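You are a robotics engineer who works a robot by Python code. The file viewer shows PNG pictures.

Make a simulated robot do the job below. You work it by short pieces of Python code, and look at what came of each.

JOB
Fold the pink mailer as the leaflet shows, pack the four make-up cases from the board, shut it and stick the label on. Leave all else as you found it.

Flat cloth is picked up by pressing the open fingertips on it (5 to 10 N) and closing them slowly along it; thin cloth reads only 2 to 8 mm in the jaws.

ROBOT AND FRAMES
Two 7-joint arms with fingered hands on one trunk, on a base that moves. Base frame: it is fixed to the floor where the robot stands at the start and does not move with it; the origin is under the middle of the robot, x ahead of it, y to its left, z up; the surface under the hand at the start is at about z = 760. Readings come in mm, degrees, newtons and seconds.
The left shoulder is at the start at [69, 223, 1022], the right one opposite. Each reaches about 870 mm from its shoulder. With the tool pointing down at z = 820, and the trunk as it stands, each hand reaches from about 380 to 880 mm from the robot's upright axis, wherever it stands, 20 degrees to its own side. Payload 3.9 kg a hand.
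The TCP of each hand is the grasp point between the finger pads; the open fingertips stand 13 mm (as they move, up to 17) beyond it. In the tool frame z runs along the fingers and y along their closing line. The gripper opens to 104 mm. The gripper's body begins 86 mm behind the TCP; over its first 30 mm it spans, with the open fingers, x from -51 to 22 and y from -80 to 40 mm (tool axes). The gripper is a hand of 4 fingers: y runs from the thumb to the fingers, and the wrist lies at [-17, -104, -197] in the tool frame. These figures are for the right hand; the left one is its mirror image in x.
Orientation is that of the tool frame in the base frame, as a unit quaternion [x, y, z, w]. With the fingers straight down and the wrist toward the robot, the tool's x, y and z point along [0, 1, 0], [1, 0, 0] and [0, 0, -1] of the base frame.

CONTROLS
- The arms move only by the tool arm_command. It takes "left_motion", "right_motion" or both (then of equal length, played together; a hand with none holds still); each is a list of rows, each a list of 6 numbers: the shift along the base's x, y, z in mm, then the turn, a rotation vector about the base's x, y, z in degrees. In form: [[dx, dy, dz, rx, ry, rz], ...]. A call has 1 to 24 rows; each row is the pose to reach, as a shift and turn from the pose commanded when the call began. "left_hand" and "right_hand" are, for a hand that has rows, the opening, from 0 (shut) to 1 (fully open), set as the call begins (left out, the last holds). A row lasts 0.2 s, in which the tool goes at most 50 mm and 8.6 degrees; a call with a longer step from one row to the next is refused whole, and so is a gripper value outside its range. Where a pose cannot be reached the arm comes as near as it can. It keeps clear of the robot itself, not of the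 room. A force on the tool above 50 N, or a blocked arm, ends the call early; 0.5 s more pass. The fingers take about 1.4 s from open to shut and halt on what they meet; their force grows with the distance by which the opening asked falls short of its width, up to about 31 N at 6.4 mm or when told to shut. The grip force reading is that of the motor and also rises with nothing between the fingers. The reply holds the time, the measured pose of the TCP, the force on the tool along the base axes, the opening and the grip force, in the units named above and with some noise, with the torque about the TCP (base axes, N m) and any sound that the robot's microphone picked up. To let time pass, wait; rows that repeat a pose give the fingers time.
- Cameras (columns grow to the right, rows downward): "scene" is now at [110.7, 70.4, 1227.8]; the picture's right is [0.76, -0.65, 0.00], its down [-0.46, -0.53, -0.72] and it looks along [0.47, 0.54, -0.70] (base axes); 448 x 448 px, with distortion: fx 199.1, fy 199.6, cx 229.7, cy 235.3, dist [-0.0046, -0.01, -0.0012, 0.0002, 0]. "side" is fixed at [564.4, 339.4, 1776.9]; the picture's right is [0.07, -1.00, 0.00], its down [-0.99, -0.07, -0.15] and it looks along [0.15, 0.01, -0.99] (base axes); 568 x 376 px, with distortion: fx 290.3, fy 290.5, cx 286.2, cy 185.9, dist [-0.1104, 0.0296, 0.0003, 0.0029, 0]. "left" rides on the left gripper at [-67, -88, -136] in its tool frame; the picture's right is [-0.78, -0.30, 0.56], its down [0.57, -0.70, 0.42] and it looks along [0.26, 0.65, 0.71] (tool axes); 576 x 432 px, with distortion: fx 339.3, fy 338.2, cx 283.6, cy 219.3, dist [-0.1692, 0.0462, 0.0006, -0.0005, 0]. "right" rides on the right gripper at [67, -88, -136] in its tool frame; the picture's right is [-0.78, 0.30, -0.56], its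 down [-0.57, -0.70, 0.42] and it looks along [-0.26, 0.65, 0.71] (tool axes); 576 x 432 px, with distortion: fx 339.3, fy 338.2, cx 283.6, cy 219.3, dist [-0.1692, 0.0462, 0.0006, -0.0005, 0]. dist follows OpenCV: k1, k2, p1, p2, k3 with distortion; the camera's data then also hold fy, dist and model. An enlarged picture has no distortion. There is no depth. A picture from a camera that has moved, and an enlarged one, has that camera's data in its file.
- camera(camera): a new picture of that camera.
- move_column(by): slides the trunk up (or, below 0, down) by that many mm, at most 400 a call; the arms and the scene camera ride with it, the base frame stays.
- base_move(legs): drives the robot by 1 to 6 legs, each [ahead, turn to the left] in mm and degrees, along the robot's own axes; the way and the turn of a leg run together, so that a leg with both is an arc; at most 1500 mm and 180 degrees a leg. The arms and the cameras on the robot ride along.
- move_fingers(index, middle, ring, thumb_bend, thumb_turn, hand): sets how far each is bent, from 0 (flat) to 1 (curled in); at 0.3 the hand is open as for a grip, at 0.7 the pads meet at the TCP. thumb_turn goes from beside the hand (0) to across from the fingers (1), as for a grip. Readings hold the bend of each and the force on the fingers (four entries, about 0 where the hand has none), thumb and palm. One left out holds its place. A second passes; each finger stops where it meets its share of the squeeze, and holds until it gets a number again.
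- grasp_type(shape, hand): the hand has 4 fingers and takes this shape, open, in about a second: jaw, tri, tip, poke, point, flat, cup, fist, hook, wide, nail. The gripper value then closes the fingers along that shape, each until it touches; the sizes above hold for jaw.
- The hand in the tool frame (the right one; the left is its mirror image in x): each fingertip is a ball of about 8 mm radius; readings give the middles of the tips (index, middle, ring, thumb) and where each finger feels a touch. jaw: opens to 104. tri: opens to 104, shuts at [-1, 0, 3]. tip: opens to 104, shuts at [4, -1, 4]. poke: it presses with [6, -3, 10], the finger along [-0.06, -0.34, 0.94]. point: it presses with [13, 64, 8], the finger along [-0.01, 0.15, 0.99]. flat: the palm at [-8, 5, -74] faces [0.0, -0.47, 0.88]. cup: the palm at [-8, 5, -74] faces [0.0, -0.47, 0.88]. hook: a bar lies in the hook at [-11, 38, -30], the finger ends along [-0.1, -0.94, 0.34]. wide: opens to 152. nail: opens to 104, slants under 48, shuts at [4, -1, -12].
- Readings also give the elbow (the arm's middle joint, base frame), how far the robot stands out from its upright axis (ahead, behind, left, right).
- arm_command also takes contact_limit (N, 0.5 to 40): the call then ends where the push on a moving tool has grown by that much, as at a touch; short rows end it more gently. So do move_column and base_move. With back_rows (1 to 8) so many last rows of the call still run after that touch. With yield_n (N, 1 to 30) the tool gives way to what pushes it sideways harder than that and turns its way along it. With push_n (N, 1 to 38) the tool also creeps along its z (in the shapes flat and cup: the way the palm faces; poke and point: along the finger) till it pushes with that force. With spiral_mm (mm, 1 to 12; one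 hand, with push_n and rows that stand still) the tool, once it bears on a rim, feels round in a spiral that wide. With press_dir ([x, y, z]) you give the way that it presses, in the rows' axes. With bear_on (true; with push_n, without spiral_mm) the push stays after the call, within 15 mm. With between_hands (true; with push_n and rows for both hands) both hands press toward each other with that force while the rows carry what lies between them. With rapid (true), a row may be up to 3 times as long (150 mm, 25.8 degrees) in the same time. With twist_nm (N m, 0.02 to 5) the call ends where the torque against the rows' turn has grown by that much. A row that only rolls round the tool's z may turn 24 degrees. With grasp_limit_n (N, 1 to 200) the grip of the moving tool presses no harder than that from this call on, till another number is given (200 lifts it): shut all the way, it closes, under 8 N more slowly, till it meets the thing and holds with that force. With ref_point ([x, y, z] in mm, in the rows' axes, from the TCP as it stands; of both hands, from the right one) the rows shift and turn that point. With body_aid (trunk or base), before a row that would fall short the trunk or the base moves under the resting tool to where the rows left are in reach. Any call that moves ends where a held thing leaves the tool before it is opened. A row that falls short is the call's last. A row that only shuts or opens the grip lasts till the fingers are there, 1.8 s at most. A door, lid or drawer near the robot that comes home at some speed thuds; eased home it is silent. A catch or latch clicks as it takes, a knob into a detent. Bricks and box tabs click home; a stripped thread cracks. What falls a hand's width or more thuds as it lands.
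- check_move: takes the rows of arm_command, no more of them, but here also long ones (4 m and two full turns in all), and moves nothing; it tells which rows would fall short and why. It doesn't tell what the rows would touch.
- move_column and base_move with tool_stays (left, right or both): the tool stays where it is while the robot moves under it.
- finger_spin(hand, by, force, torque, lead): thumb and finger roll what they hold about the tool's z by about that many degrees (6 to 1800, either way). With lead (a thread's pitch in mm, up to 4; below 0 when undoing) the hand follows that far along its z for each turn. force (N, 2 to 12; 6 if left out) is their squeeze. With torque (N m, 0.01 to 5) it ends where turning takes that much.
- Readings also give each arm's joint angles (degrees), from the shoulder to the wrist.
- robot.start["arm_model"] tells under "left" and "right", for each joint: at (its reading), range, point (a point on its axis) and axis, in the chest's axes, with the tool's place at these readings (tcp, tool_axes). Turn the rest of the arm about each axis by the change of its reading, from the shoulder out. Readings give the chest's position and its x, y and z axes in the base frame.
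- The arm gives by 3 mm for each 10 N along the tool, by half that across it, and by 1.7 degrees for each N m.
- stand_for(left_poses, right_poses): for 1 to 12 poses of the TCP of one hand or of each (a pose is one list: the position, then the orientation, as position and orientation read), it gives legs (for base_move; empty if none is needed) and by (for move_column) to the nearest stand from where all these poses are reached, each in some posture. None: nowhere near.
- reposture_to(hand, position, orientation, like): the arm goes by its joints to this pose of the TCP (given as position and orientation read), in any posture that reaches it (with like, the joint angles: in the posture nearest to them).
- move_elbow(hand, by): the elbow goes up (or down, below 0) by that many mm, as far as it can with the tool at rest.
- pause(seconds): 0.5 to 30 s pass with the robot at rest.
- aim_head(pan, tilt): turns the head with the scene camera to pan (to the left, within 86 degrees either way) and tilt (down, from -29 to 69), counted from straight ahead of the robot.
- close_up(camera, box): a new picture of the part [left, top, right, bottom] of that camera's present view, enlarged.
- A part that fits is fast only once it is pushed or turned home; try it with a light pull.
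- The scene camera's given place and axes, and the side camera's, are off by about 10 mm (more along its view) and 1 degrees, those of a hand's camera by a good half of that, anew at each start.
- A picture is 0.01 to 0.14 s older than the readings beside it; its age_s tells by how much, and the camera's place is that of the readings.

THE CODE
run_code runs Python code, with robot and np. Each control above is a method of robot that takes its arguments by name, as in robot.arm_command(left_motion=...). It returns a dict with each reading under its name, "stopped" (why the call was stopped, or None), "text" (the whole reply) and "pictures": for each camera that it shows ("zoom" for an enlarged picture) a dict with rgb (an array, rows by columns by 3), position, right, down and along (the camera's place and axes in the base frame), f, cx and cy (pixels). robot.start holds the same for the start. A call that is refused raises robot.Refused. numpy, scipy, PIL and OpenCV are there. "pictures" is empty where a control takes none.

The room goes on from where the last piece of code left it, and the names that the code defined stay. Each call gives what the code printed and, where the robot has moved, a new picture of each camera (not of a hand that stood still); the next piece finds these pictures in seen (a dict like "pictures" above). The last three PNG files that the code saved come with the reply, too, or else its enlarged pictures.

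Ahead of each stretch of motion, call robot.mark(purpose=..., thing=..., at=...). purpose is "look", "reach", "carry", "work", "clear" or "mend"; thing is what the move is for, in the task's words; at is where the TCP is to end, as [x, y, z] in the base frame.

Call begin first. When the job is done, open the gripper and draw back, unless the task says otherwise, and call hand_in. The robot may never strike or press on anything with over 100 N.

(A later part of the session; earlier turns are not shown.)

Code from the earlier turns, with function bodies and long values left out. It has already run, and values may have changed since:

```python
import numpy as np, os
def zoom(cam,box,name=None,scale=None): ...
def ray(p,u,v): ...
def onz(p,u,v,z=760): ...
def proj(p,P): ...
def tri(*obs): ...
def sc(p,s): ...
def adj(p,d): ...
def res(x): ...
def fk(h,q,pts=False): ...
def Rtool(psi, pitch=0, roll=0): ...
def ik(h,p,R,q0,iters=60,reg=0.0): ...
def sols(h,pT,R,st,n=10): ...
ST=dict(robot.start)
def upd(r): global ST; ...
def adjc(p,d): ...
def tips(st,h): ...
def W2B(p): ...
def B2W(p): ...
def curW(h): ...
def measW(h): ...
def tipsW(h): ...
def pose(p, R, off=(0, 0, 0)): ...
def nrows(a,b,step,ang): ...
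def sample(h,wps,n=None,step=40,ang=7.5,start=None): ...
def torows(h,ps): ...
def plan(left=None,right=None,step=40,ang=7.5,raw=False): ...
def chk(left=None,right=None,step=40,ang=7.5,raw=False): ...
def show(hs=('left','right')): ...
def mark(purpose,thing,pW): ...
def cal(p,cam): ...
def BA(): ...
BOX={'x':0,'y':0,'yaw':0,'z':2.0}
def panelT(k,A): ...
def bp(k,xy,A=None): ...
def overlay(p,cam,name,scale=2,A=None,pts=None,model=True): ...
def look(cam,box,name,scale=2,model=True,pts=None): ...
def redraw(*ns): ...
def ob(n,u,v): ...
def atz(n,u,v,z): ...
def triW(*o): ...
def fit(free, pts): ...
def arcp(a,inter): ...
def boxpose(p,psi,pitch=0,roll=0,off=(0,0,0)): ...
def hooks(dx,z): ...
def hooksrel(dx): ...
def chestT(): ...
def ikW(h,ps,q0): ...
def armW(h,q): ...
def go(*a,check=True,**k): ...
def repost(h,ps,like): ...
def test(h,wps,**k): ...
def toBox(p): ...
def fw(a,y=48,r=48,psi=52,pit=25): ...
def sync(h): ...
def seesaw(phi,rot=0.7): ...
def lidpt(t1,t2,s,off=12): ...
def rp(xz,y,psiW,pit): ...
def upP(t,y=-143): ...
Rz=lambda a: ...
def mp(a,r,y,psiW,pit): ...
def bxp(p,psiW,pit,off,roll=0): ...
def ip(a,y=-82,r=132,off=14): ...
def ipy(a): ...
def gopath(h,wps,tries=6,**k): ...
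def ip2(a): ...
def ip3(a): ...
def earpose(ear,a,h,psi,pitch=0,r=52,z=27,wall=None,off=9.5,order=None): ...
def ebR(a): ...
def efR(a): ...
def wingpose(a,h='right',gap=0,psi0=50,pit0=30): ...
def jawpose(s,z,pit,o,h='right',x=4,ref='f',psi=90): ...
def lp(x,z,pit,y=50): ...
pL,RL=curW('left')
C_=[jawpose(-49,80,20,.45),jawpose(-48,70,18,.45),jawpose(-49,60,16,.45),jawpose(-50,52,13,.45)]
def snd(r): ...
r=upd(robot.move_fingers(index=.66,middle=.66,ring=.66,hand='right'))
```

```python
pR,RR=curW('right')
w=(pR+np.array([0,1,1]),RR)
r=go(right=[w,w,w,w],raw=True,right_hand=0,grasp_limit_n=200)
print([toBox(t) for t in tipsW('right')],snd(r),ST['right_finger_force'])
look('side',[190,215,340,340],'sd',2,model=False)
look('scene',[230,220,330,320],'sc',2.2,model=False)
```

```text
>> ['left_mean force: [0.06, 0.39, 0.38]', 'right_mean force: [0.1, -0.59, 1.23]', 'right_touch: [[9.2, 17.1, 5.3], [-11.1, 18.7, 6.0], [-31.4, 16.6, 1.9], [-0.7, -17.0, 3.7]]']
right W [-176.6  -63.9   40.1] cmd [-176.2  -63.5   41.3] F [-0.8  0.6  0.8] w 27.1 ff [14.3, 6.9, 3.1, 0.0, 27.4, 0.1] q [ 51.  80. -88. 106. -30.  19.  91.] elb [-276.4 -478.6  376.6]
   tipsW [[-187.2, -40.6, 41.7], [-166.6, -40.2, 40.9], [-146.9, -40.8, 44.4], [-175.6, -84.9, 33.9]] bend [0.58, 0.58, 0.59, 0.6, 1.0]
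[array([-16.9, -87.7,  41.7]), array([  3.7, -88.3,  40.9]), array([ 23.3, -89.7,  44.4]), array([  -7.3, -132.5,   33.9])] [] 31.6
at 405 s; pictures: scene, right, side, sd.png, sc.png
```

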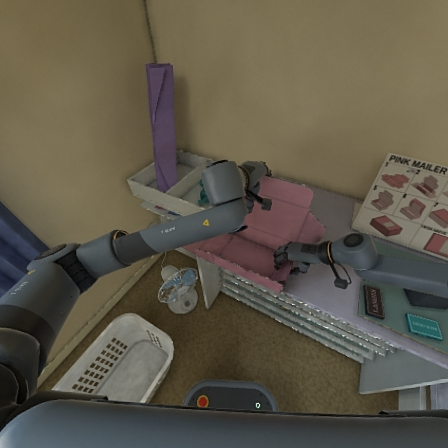

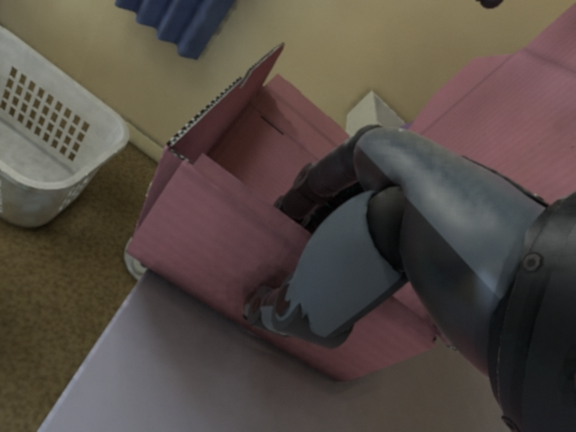

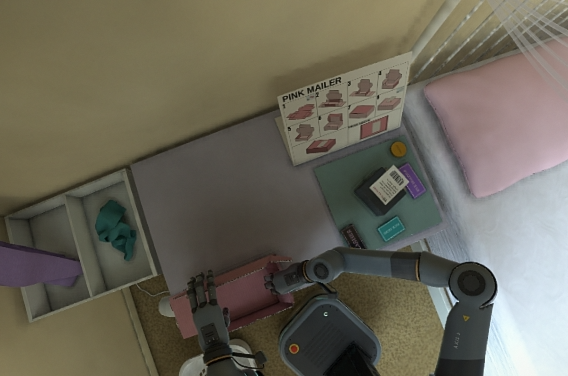

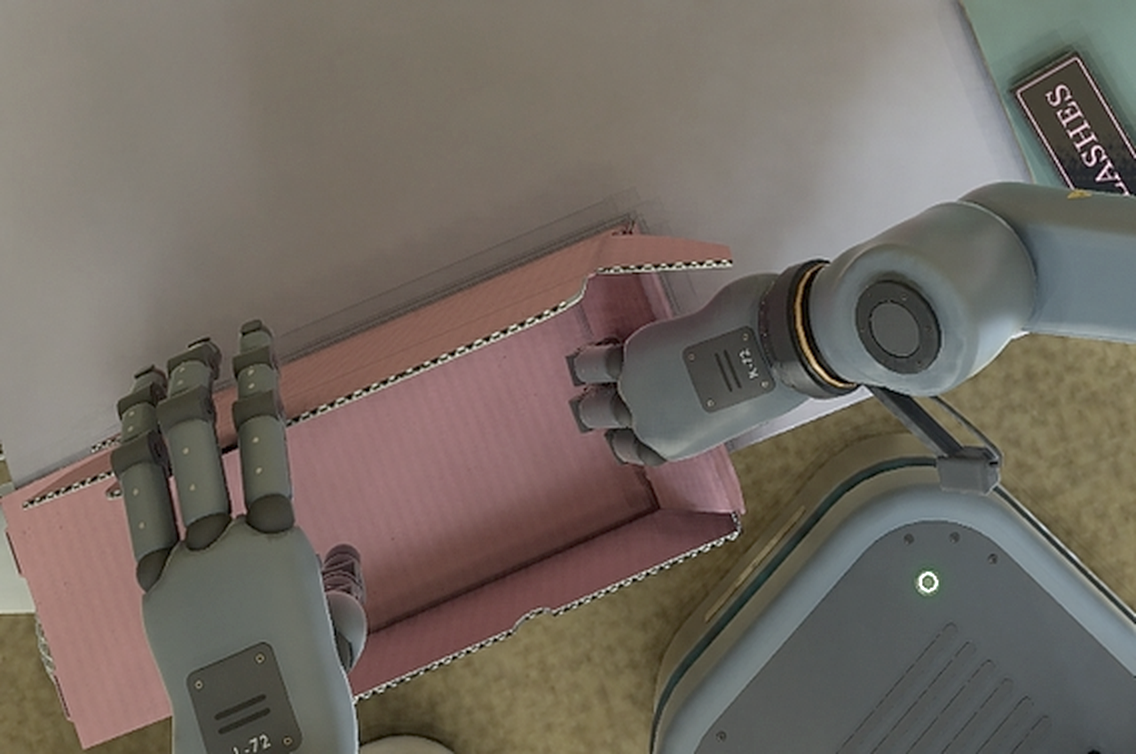

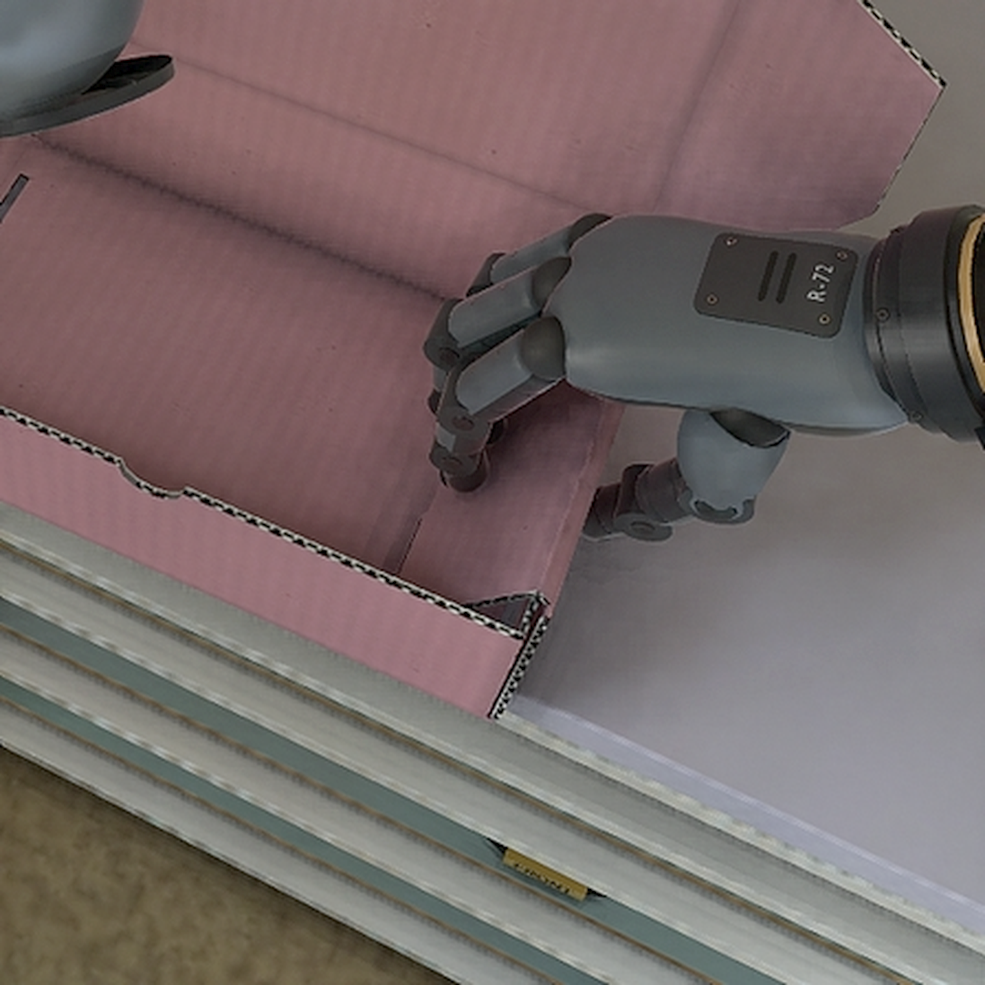

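```python
look('scene',[264,268,296,300],'sc',2.0,model=False)
look('right',[120,105,280,265],'rt',2,model=False)
look('side',[268,280,298,312],'sd',2,model=False)
```

```text
at 410 s; pictures: sc.png, rt.png, sd.png
```

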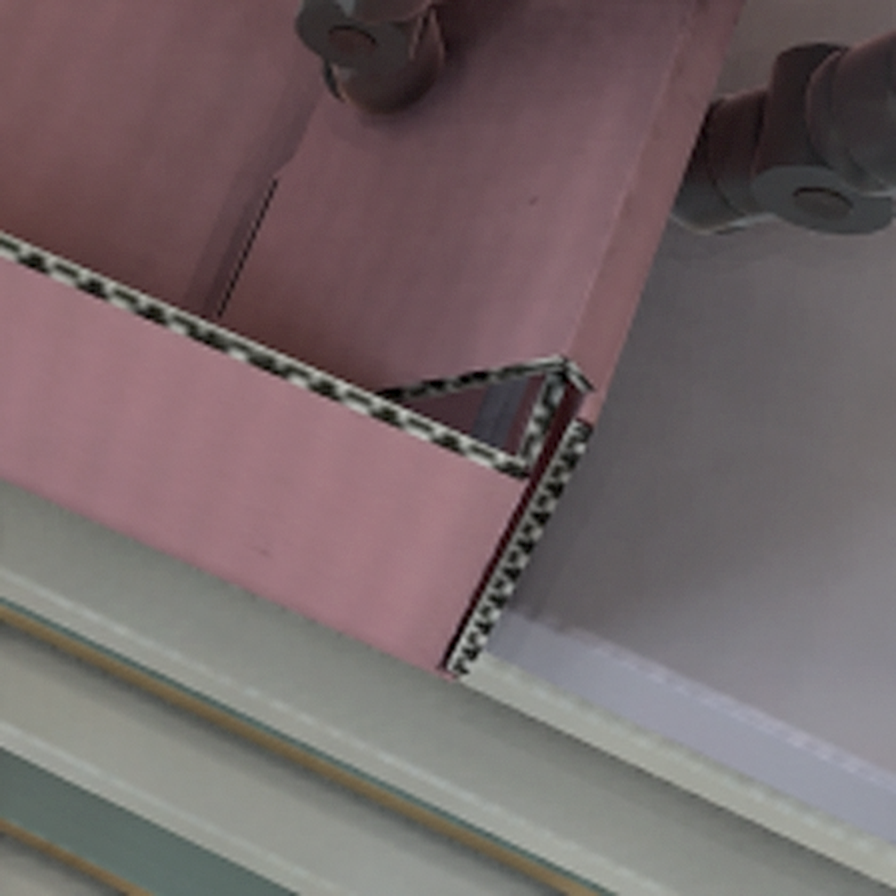

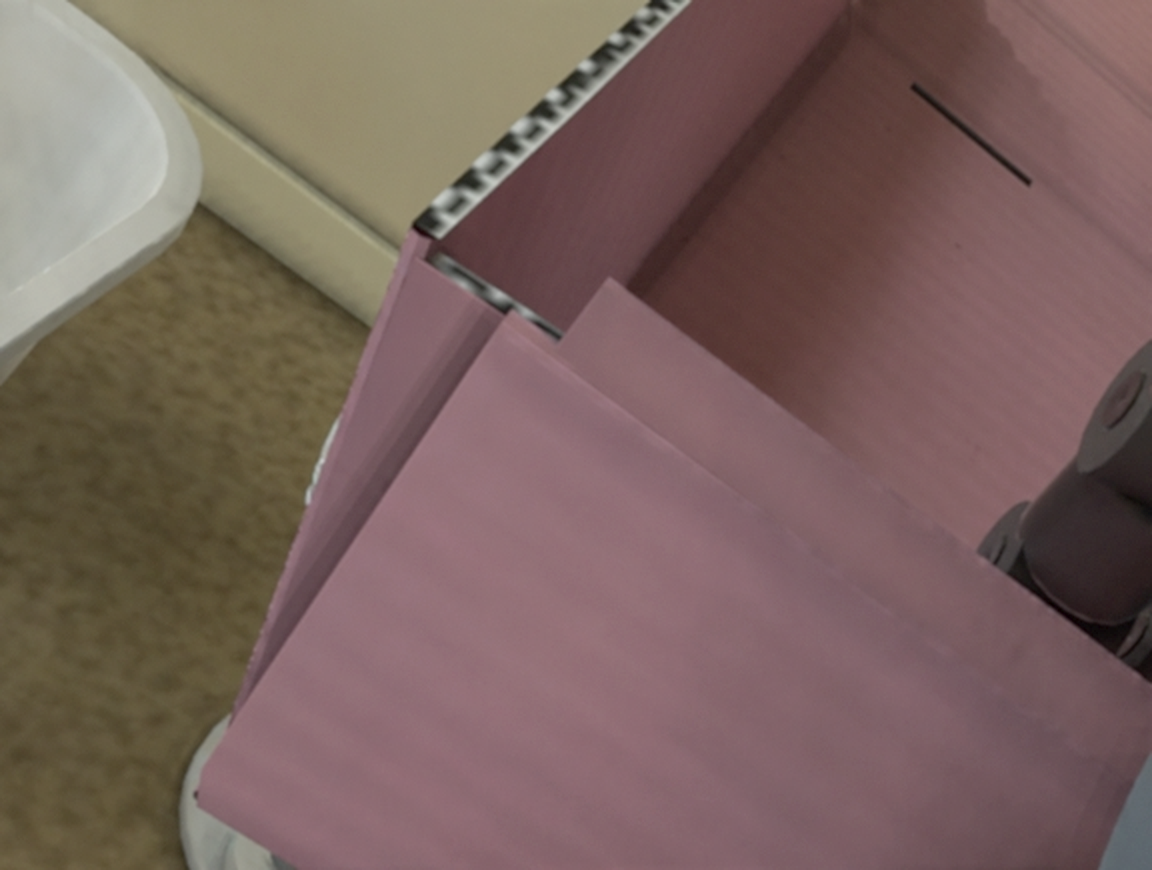

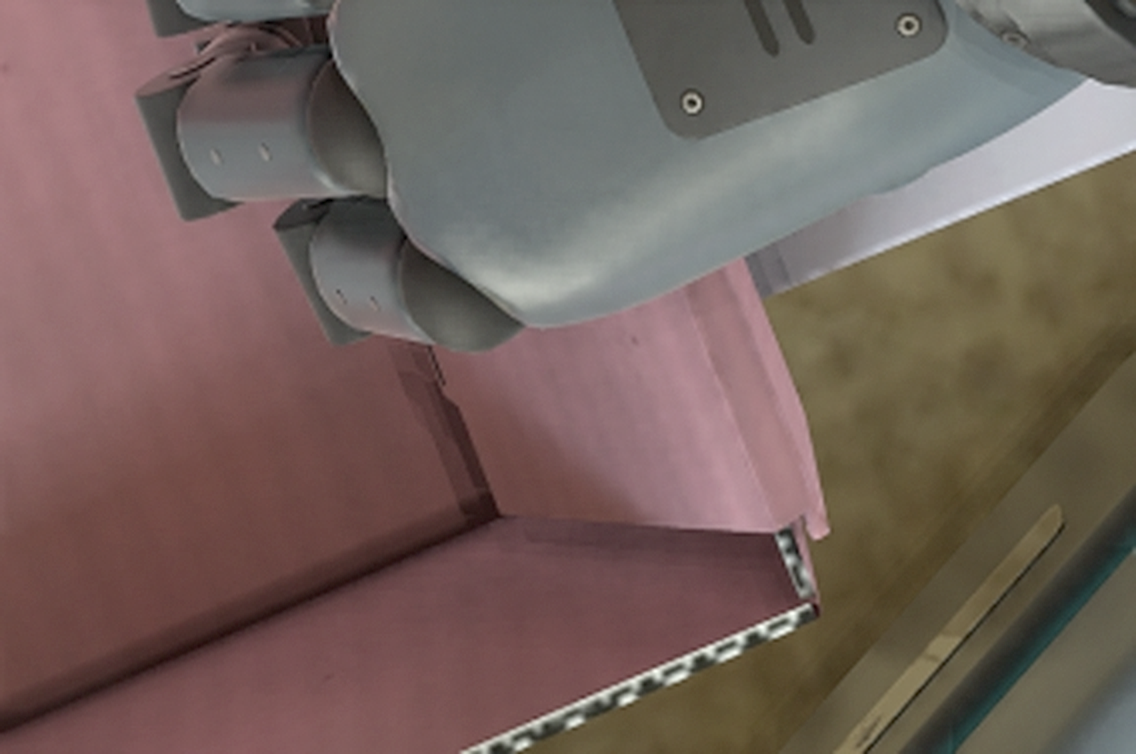

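```python
r=upd(robot.pause(seconds=2))
show(['right','left']);print(snd(r))
look('right',[120,105,280,265],'rt',2,model=False)
look('left',None,'lf',1.6,model=False)
```

```text
right W [-176.9  -64.    40. ] cmd [-176.2  -63.5   41.3] F [-0.2 -0.8  0.4] w 26.6 ff [14.6, 6.3, 3.0, 0.1, 27.1, 0.0] q [ 51.  80. -88. 106. -30.  19.  91.] elb [-279.5 -480.2  378.9]
   tipsW [[-187.4, -40.7, 41.6], [-166.8, -40.3, 40.9], [-147.2, -40.9, 44.4], [-175.9, -85.0, 33.7]] bend [0.58, 0.58, 0.59, 0.6, 1.0]
left W [-115.    90.3  247.6] cmd [-115.    90.5  248.7] F [ 1.  -0.5 -0.8] w 92.6 ff [0.2, 0.1, 0.0, 0.1, 0.0, 0.0] q [ 51.  36. -54. 114.  16. -66.  57.] elb [-554.4  301.4  265.6]
   tipsW [[-60.1, 81.1, 270.2], [-59.8, 103.4, 270.9], [-62.6, 128.1, 273.4], [-168.5, 87.6, 221.6]] bend [0.32, 0.3, 0.3, 0.36, 0.98]
[]
at 416 s; pictures: scene, side, rt.png, lf.png
```

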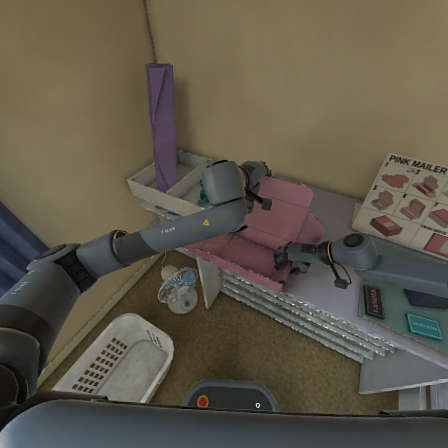

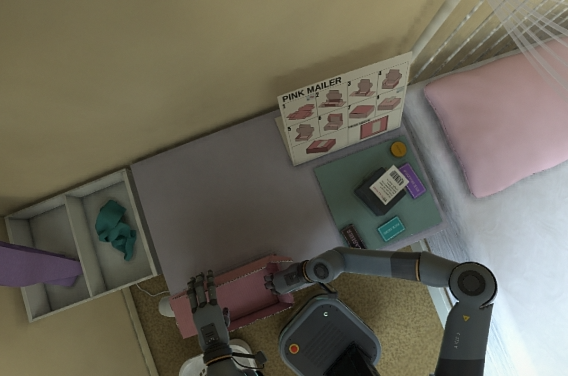

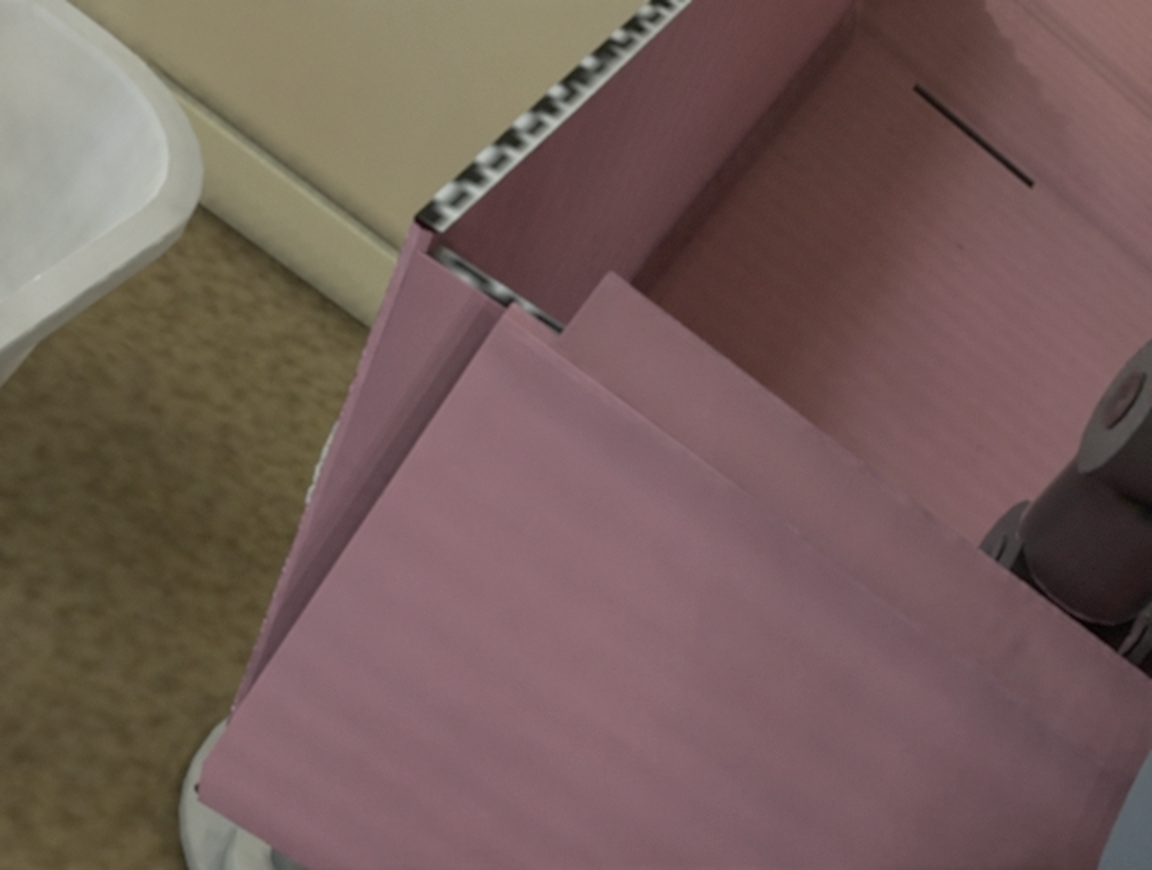

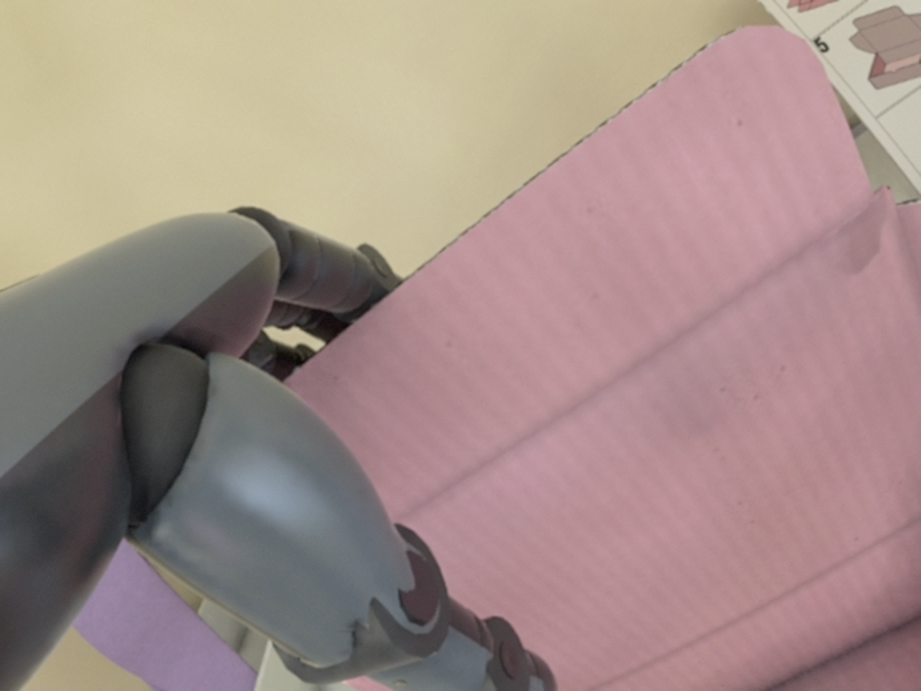

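```python
sync('left')
look('side',[150,160,350,360],'sd',2,model=False)
pL,RL=curW('left')
W_=[(pL+np.array([32,0,8]),RL),(pL+np.array([34,0,42]),RL),lp(110,318,25,45),lp(30,290,25,30),lp(-70,190,25,5),lp(-112,100,25,-10)]
print(test('left',W_+[lp(-112,55,25,-10),lp(-90,55,25,-10)]))
mark('reach','front wall of the mailer',lp(-90,55,25,-10)[0])
r=go(left=W_,step=35)
look('side',[190,215,340,340],'sd',2,model=False)
look('scene',[200,140,360,300],'sc',2.2,model=False)
```

```text
every row is in reach
>> ['right_touch: [[8.7, 18.2, 5.7], [-10.8, 17.3, 6.2], [-30.7, 17.0, 3.3], [0.3, -16.2, 3.5]]']
left W [-342.    20.    79.1] cmd [-341.1   19.5   78.3] F [ 0.3  0.1 -0.1] w 92.6 ff [0.1, 0.0, 0.0, 0.0, 0.1, 0.0] q [ 17.  49. -78. 135. -34. -64.  77.] elb [-732.8  297.7  191.9]
   tipsW [[-287.2, 10.3, 101.7], [-286.6, 32.5, 102.4], [-289.2, 57.3, 104.8], [-395.4, 17.8, 53.1]] bend [0.32, 0.3, 0.3, 0.36, 0.98]
at 426 s; pictures: scene, left, side, sd.png, sc.png
```

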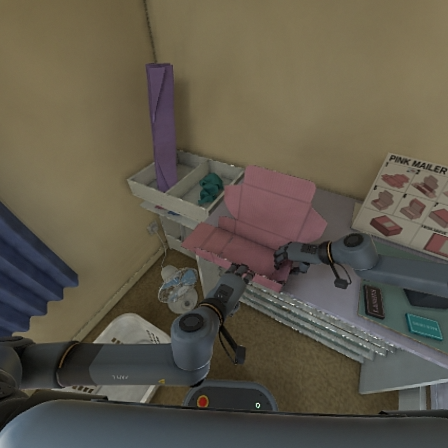

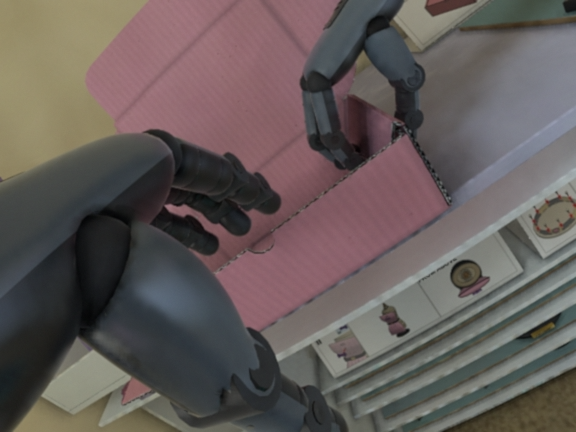

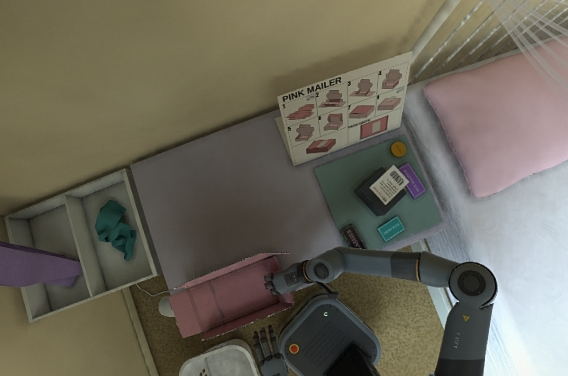

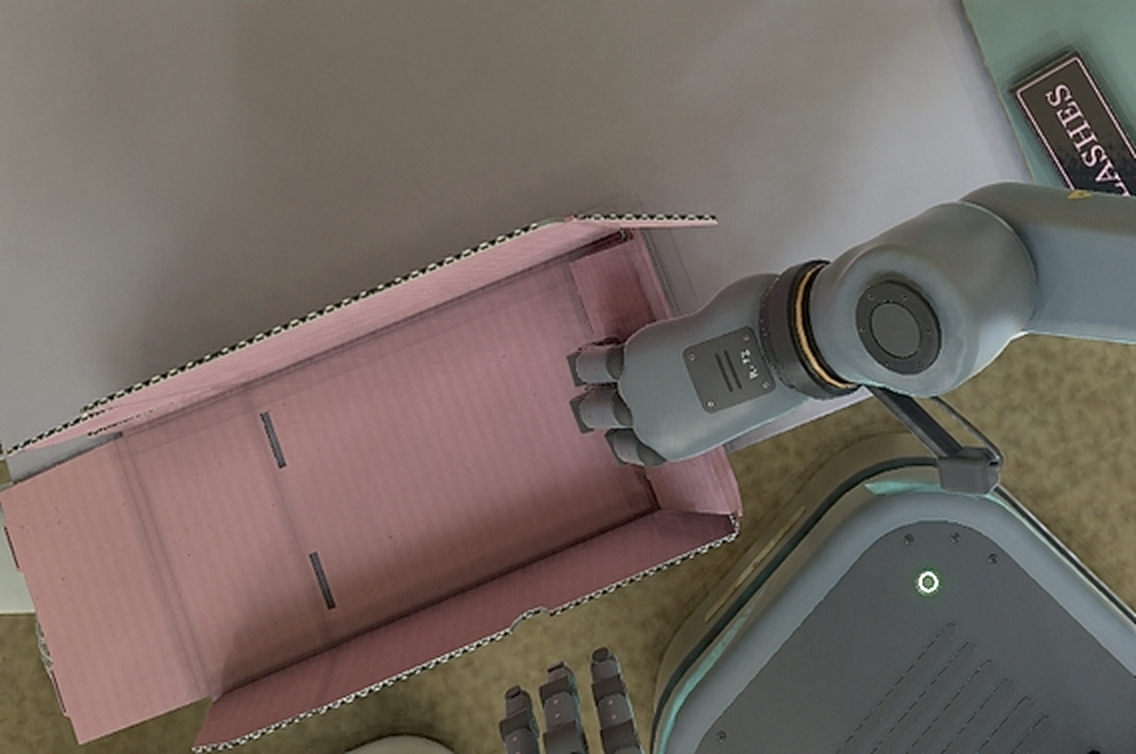

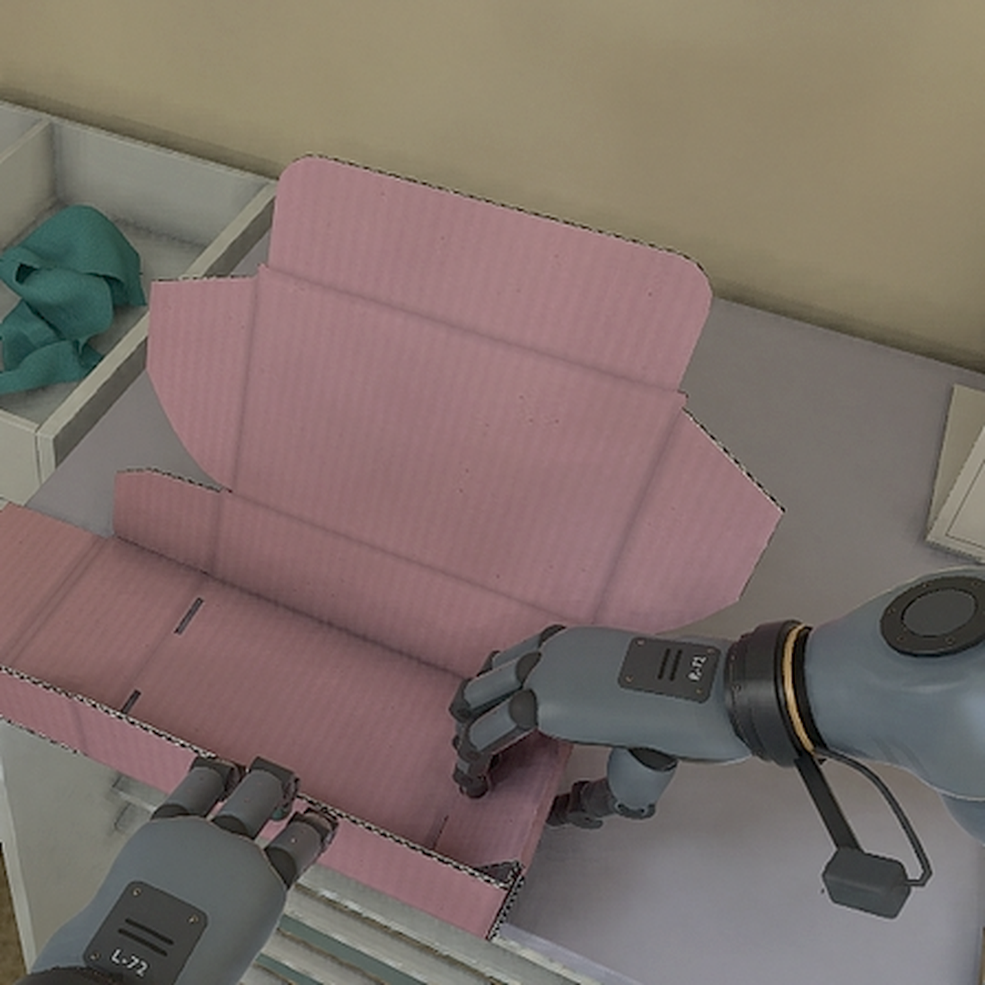

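```python
fit(['x','y','yaw'],[('sd',2,492,'inL',(73.5,274)),('sd',80,744,'inL',(-73.5,274)),('sd',273,439,'base',(42.5,113)),('sd',322,580,'base',(-42.5,113)),('sc',188,616,'base',(42.5,113)),('sc',492,937,'base',(-80.5,-121.5))])
fit(['back','lid'],[('sd',88,434,'ebL',(132,195)),('sd',4,455,'lfL',(278,176)),('sd',574,216,'lid',(306,-113)),('sc',262,265,'lid',(308,113)),('sc',686,393,'lid',(308,-113)),('sc',230,490,'back',(153,118))])
fit(['front'],[('sd',737,536,'front',(-151,-121)),('sd',553,612,'front',(-151,-11)),('sc',508,886,'front',(-151,-121))])
look('left',[320,70,470,220],'lf',2,model=False)
look('side',[190,215,340,340],'sd',2)
```

```text
{'x': -169.9, 'y': 49.6, 'yaw': 2.7} res mm [3.2 0.8 2.4 3.3 1.5 4.3]
{'back': 79.9, 'lid': 5.1} res mm [1.7 1.1 2.4 6.8 4.  6.5]
{'front': 80.8} res mm [2.6 2.1 2.5]
at 429 s; pictures: lf.png, sd.png
```

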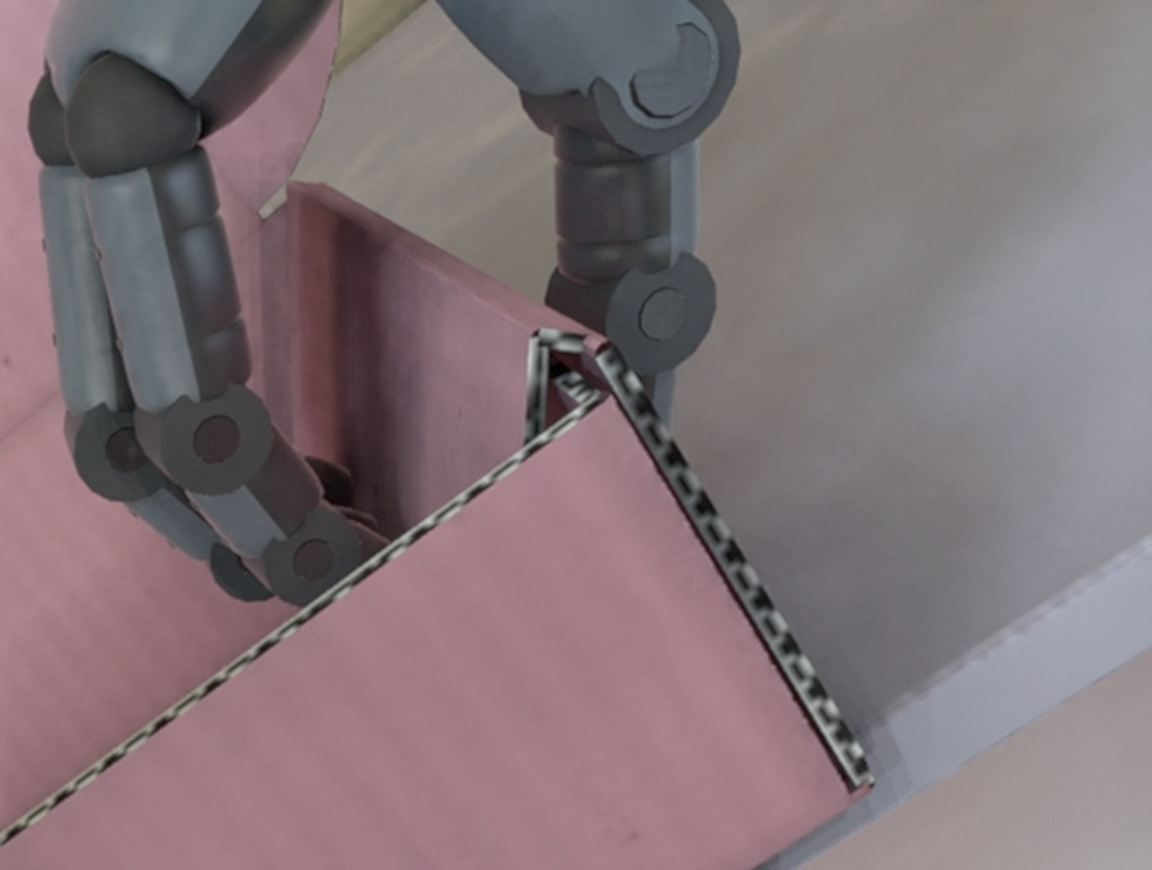

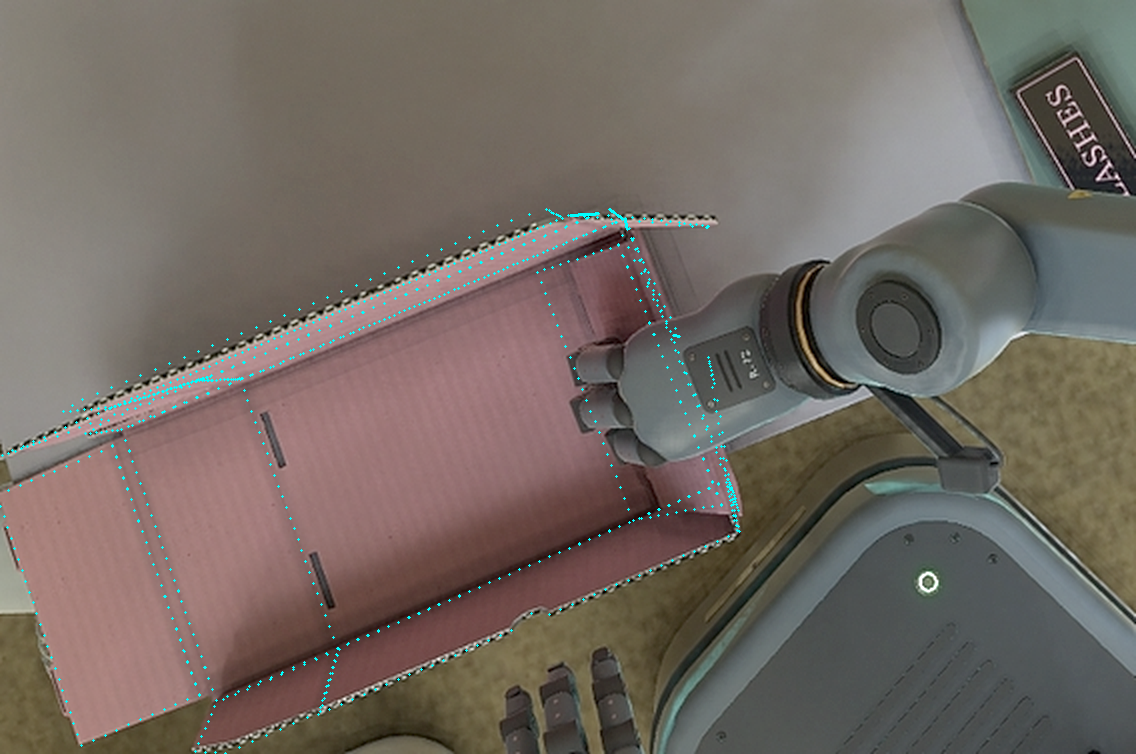

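```python
BOX.update(x=-172.5,y=47.5,yaw=2.6,back=83,lid=2,front=83)
print(toBox(tipsW('right')[3]))
sync('right')
def lidx(x,y,z,pit=35,o=.28): return boxpose((x,y,z),0,pit,0,(-9.4,8+52*o,3.7))
L_=[lidx(-92,-75,118),lidx(-64,-112,104)]
R_=[jawpose(10.5,38,13,.25,ref='t'),jawpose(10.5,46,16,.45,ref='t')]
print(test('left',L_+[lidx(-52,-117,84)]))
mark('reach','top of the right side wall',lidx(-52,-117,84)[0])
r=go(left=L_,right=R_,left_hand=.28,right_hand=.45,step=20)
print([toBox(t) for t in tipsW('right')]);print([toBox(t) for t in tipsW('left')])
BOX.update(sideR=90,spR=45,inR=80,efR=90,ebR=90)
look('side',[230,240,330,330],'sd',2)
look('left',[150,60,450,285],'lf',2)
look('right',[60,60,360,285],'rt',2)
```

```text
[  -9.8 -132.    34.7]
every row is in reach
>> ['right_touch: [[10.0, 25.8, 7.9], -, [-31.8, 22.9, 4.4], [-0.4, -22.4, 4.0]]']
left W [-252.5  -58.4   94.3] cmd [-252.4  -58.8   94.1] F [ 0.1 -0.5  0.2] w 29.0 ff [0.0, 0.0, 0.0, 0.0, 0.0, 0.0] q [ 24.  26. -79. 116. -41. -66.  78.] elb [-649.7  228.2  146.6]
   tipsW [[-232.3, -66.2, 103.7], [-232.7, -47.4, 103.3], [-234.9, -26.9, 107.0], [-269.0, -59.2, 78.4]] bend [0.6, 0.59, 0.58, 0.59, 1.0]
right W [-174.1  -54.4   56.3] cmd [-174.9  -54.6   56.7] F [-0.  -0.8  0.1] w 45.7 ff [1.4, 0.2, 0.3, 0.1, 2.4, 0.0] q [ 48.  81. -83. 106. -26.  20.  87.] elb [-282.3 -485.   371.1]
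   tipsW [[-185.4, -23.8, 60.6], [-164.3, -22.2, 61.0], [-144.7, -25.6, 63.8], [-172.5, -80.9, 45.2]] bend [0.52, 0.51, 0.54, 0.53, 1.0]
[array([-16.1, -70.6,  60.6]), array([  5.1, -70. ,  61. ]), array([ 24.5, -74.2,  63.8]), array([  -5.9, -128.3,   45.2])]
[array([ -64.9, -110.9,  103.7]), array([-64.4, -92.1, 103.3]), array([-65.7, -71.5, 107. ]), array([-101.2, -102.3,   78.4])]
at 434 s; pictures: scene, right, left, side, sd.png, lf.png, rt.png
```

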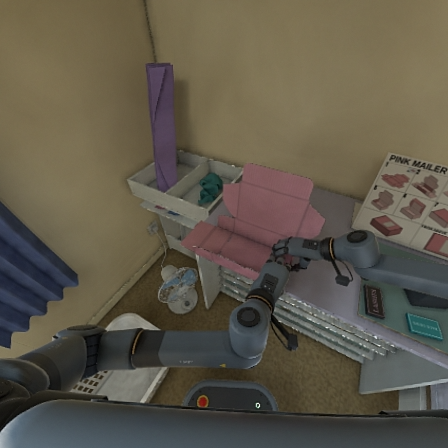

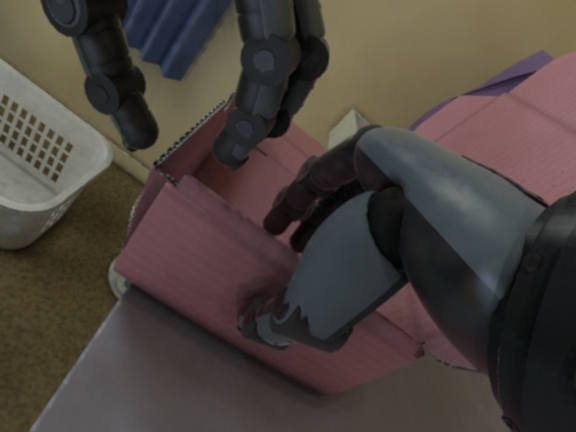

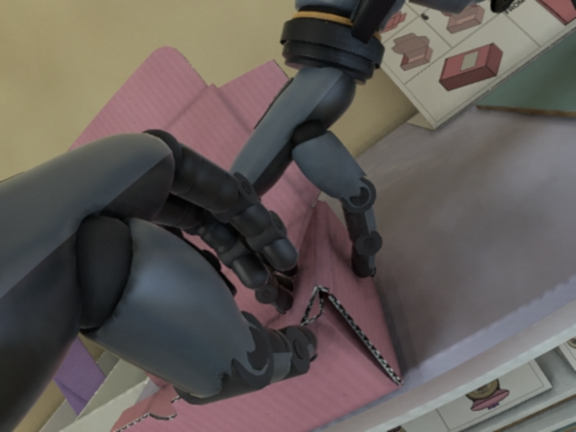

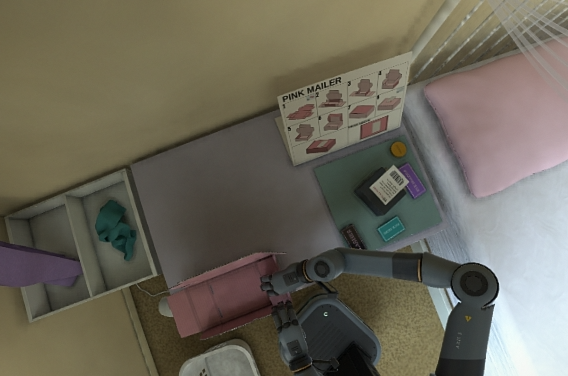

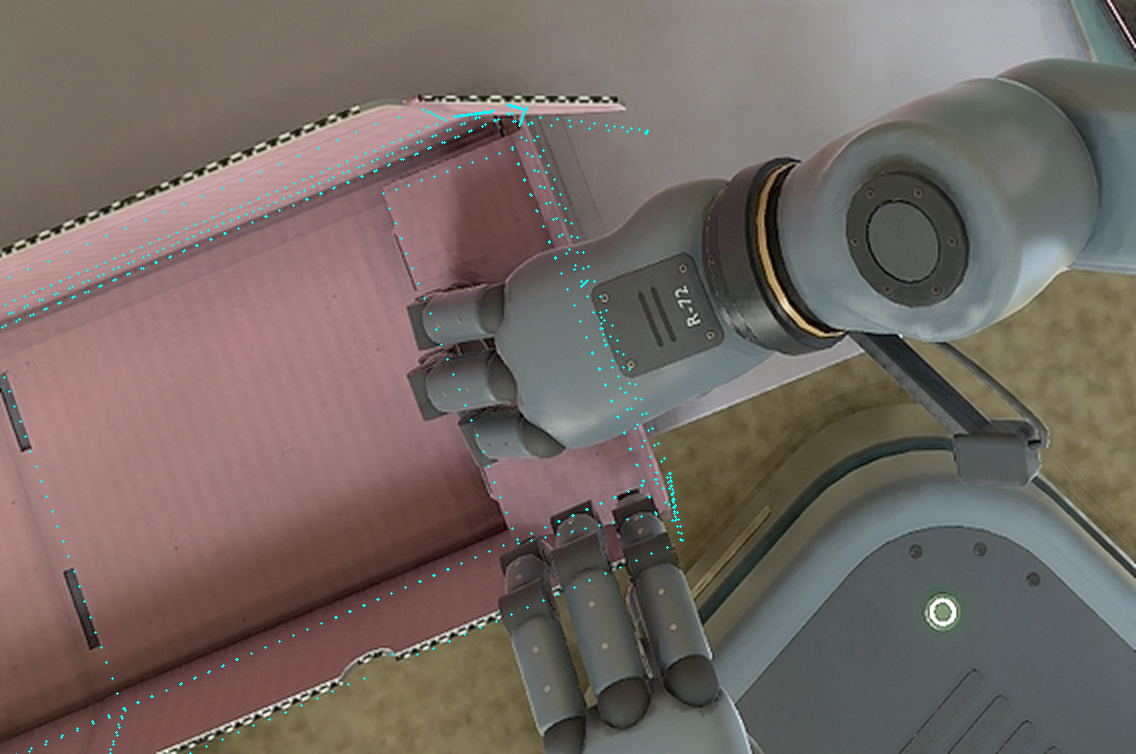

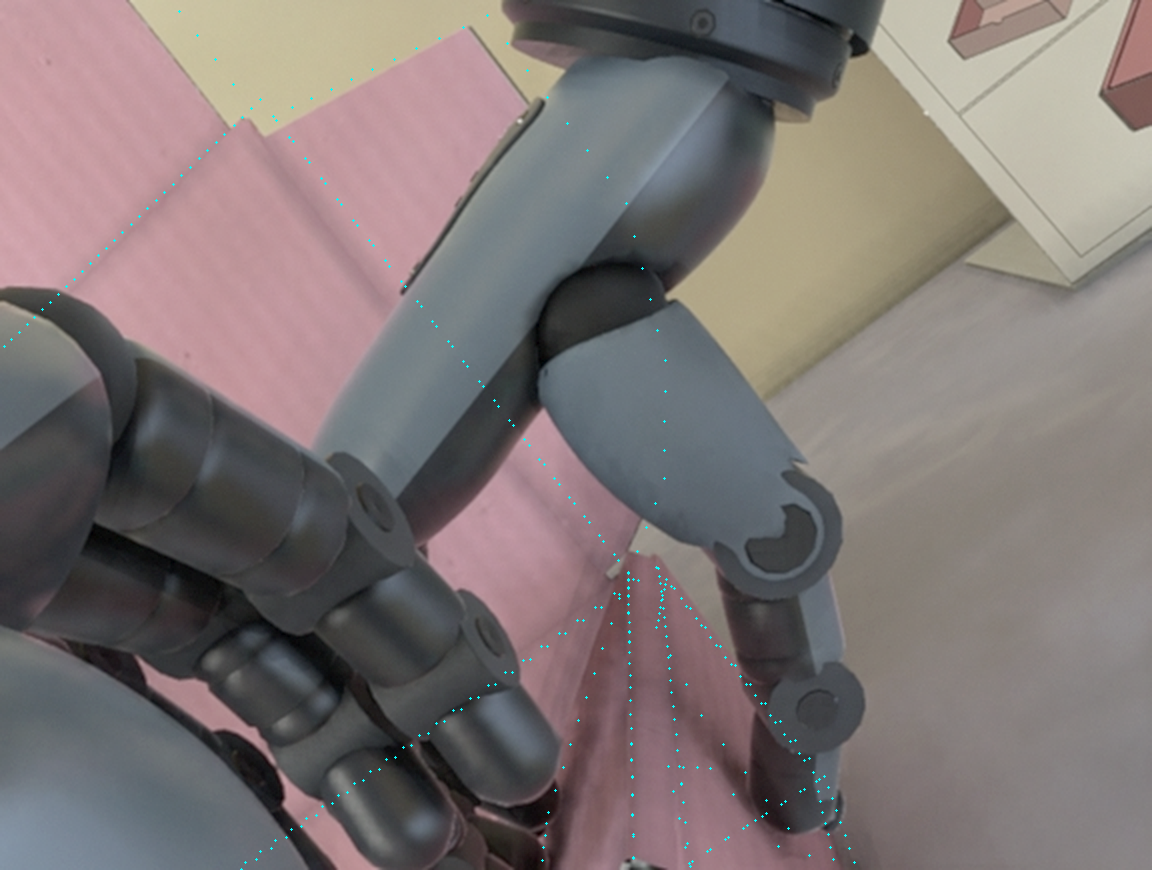

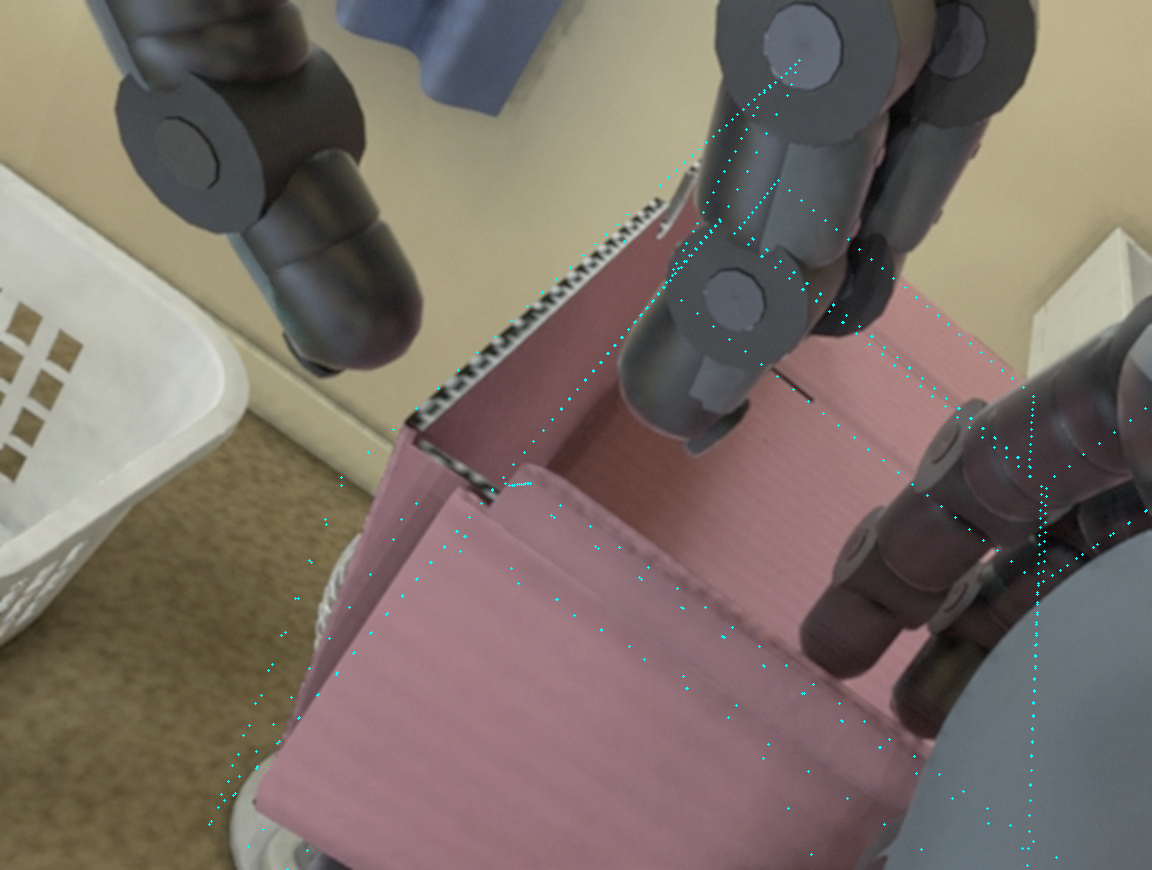

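```python
ap=triW(('rt',525,465),('lf',635,864));print(ap,toBox(ap[0] if isinstance(ap,tuple) else ap))
L_=[lidx(-61,-113,96),lidx(-54,-113,92),lidx(-51,-113,90)]
mark('work','top of the right side wall',lidx(-51,-113,84)[0])
r=go(left=L_,step=6)
r=go(left=[lidx(-51,-113,90)]*10,raw=True,push_n=14,press_dir=[0,0,-1],bear_on=True)
print([toBox(t) for t in tipsW('left')]);print([toBox(t) for t in tipsW('right')],snd(r));show(['right'])
look('side',[230,240,330,330],'sd',2,model=False)
look('right',[60,60,360,285],'rt',2,model=False)
```

```text
(array([-240.6,  -72.6,   84.2]), array([1.3, 1.3])) [ -73.5 -116.9   84.2]
>> ['left_touch: [-, -, -, [0.3, -17.3, 7.0]]', 'right_touch: [[9.9, 25.6, 9.1], -, -, [0.8, -21.5, 4.0]]']
left W [-239.7  -60.1   79.7] cmd [-239.3  -59.2   80.1] F [-0.9 -0.8  0. ] w 30.1 ff [0.0, 0.0, 0.1, 0.0, 0.8, 0.0] q [ 25.  25. -79. 112. -41. -64.  80.] elb [-644.9  225.3  146.1]
   tipsW [[-219.4, -67.9, 89.1], [-218.4, -48.7, 89.7], [-222.0, -28.6, 92.4], [-257.4, -60.8, 63.4]] bend [0.6, 0.59, 0.58, 0.59, 1.0]
>> ['left_mean force: [-3.59, 1.18, 11.06]', 'left_still pressing with: 14', 'left_touch: [[-13.2, 26.1, 12.6], -, -, [-0.3, -17.1, 6.5]]', 'right_mean force: [1.21, -0.5, 0.16]', 'right_touch: [[8.9, 24.2, 8.9], -, -, [-0.9, -23.3, 3.7]]']
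left W [-241.6  -59.4   73. ] cmd [-241.6  -59.4   73. ] F [-0.5  2.7 14.4] w 29.5 ff [13.7, 0.1, 0.1, 0.1, 0.8, 0.0] q [ 24.  26. -79. 111. -44. -62.  83.] elb [-645.7  224.2  144.4]
   tipsW [[-218.5, -67.0, 84.5], [-220.5, -47.9, 83.5], [-224.4, -27.7, 85.9], [-258.0, -60.2, 57.2]] bend [0.57, 0.59, 0.58, 0.59, 1.0]
[array([ -51.1, -112.3,   84.5]), array([-52.3, -93.1,  83.5]), array([-55.2, -72.8,  85.9]), array([ -90.3, -103.7,   57.2])]
[array([-16.7, -72.7,  61.5]), array([  3.5, -71.2,  62. ]), array([ 23.8, -75.5,  65.2]), array([  -6.9, -131.4,   46. ])] []
right W [-175.6  -55.6   57.4] cmd [-174.9  -54.6   56.7] F [ 0.5 -0.6  0.8] w 43.9 ff [0.4, 0.0, 0.0, 0.0, 1.3, 0.0] q [ 48.  81. -83. 106. -26.  20.  87.] elb [-283.7 -485.9  375.2]
   tipsW [[-185.9, -25.8, 61.5], [-165.7, -23.4, 62.0], [-145.3, -26.8, 65.2], [-173.4, -84.1, 46.0]] bend [0.53, 0.52, 0.55, 0.53, 1.0]
at 438 s; pictures: scene, left, side, sd.png, rt.png
```

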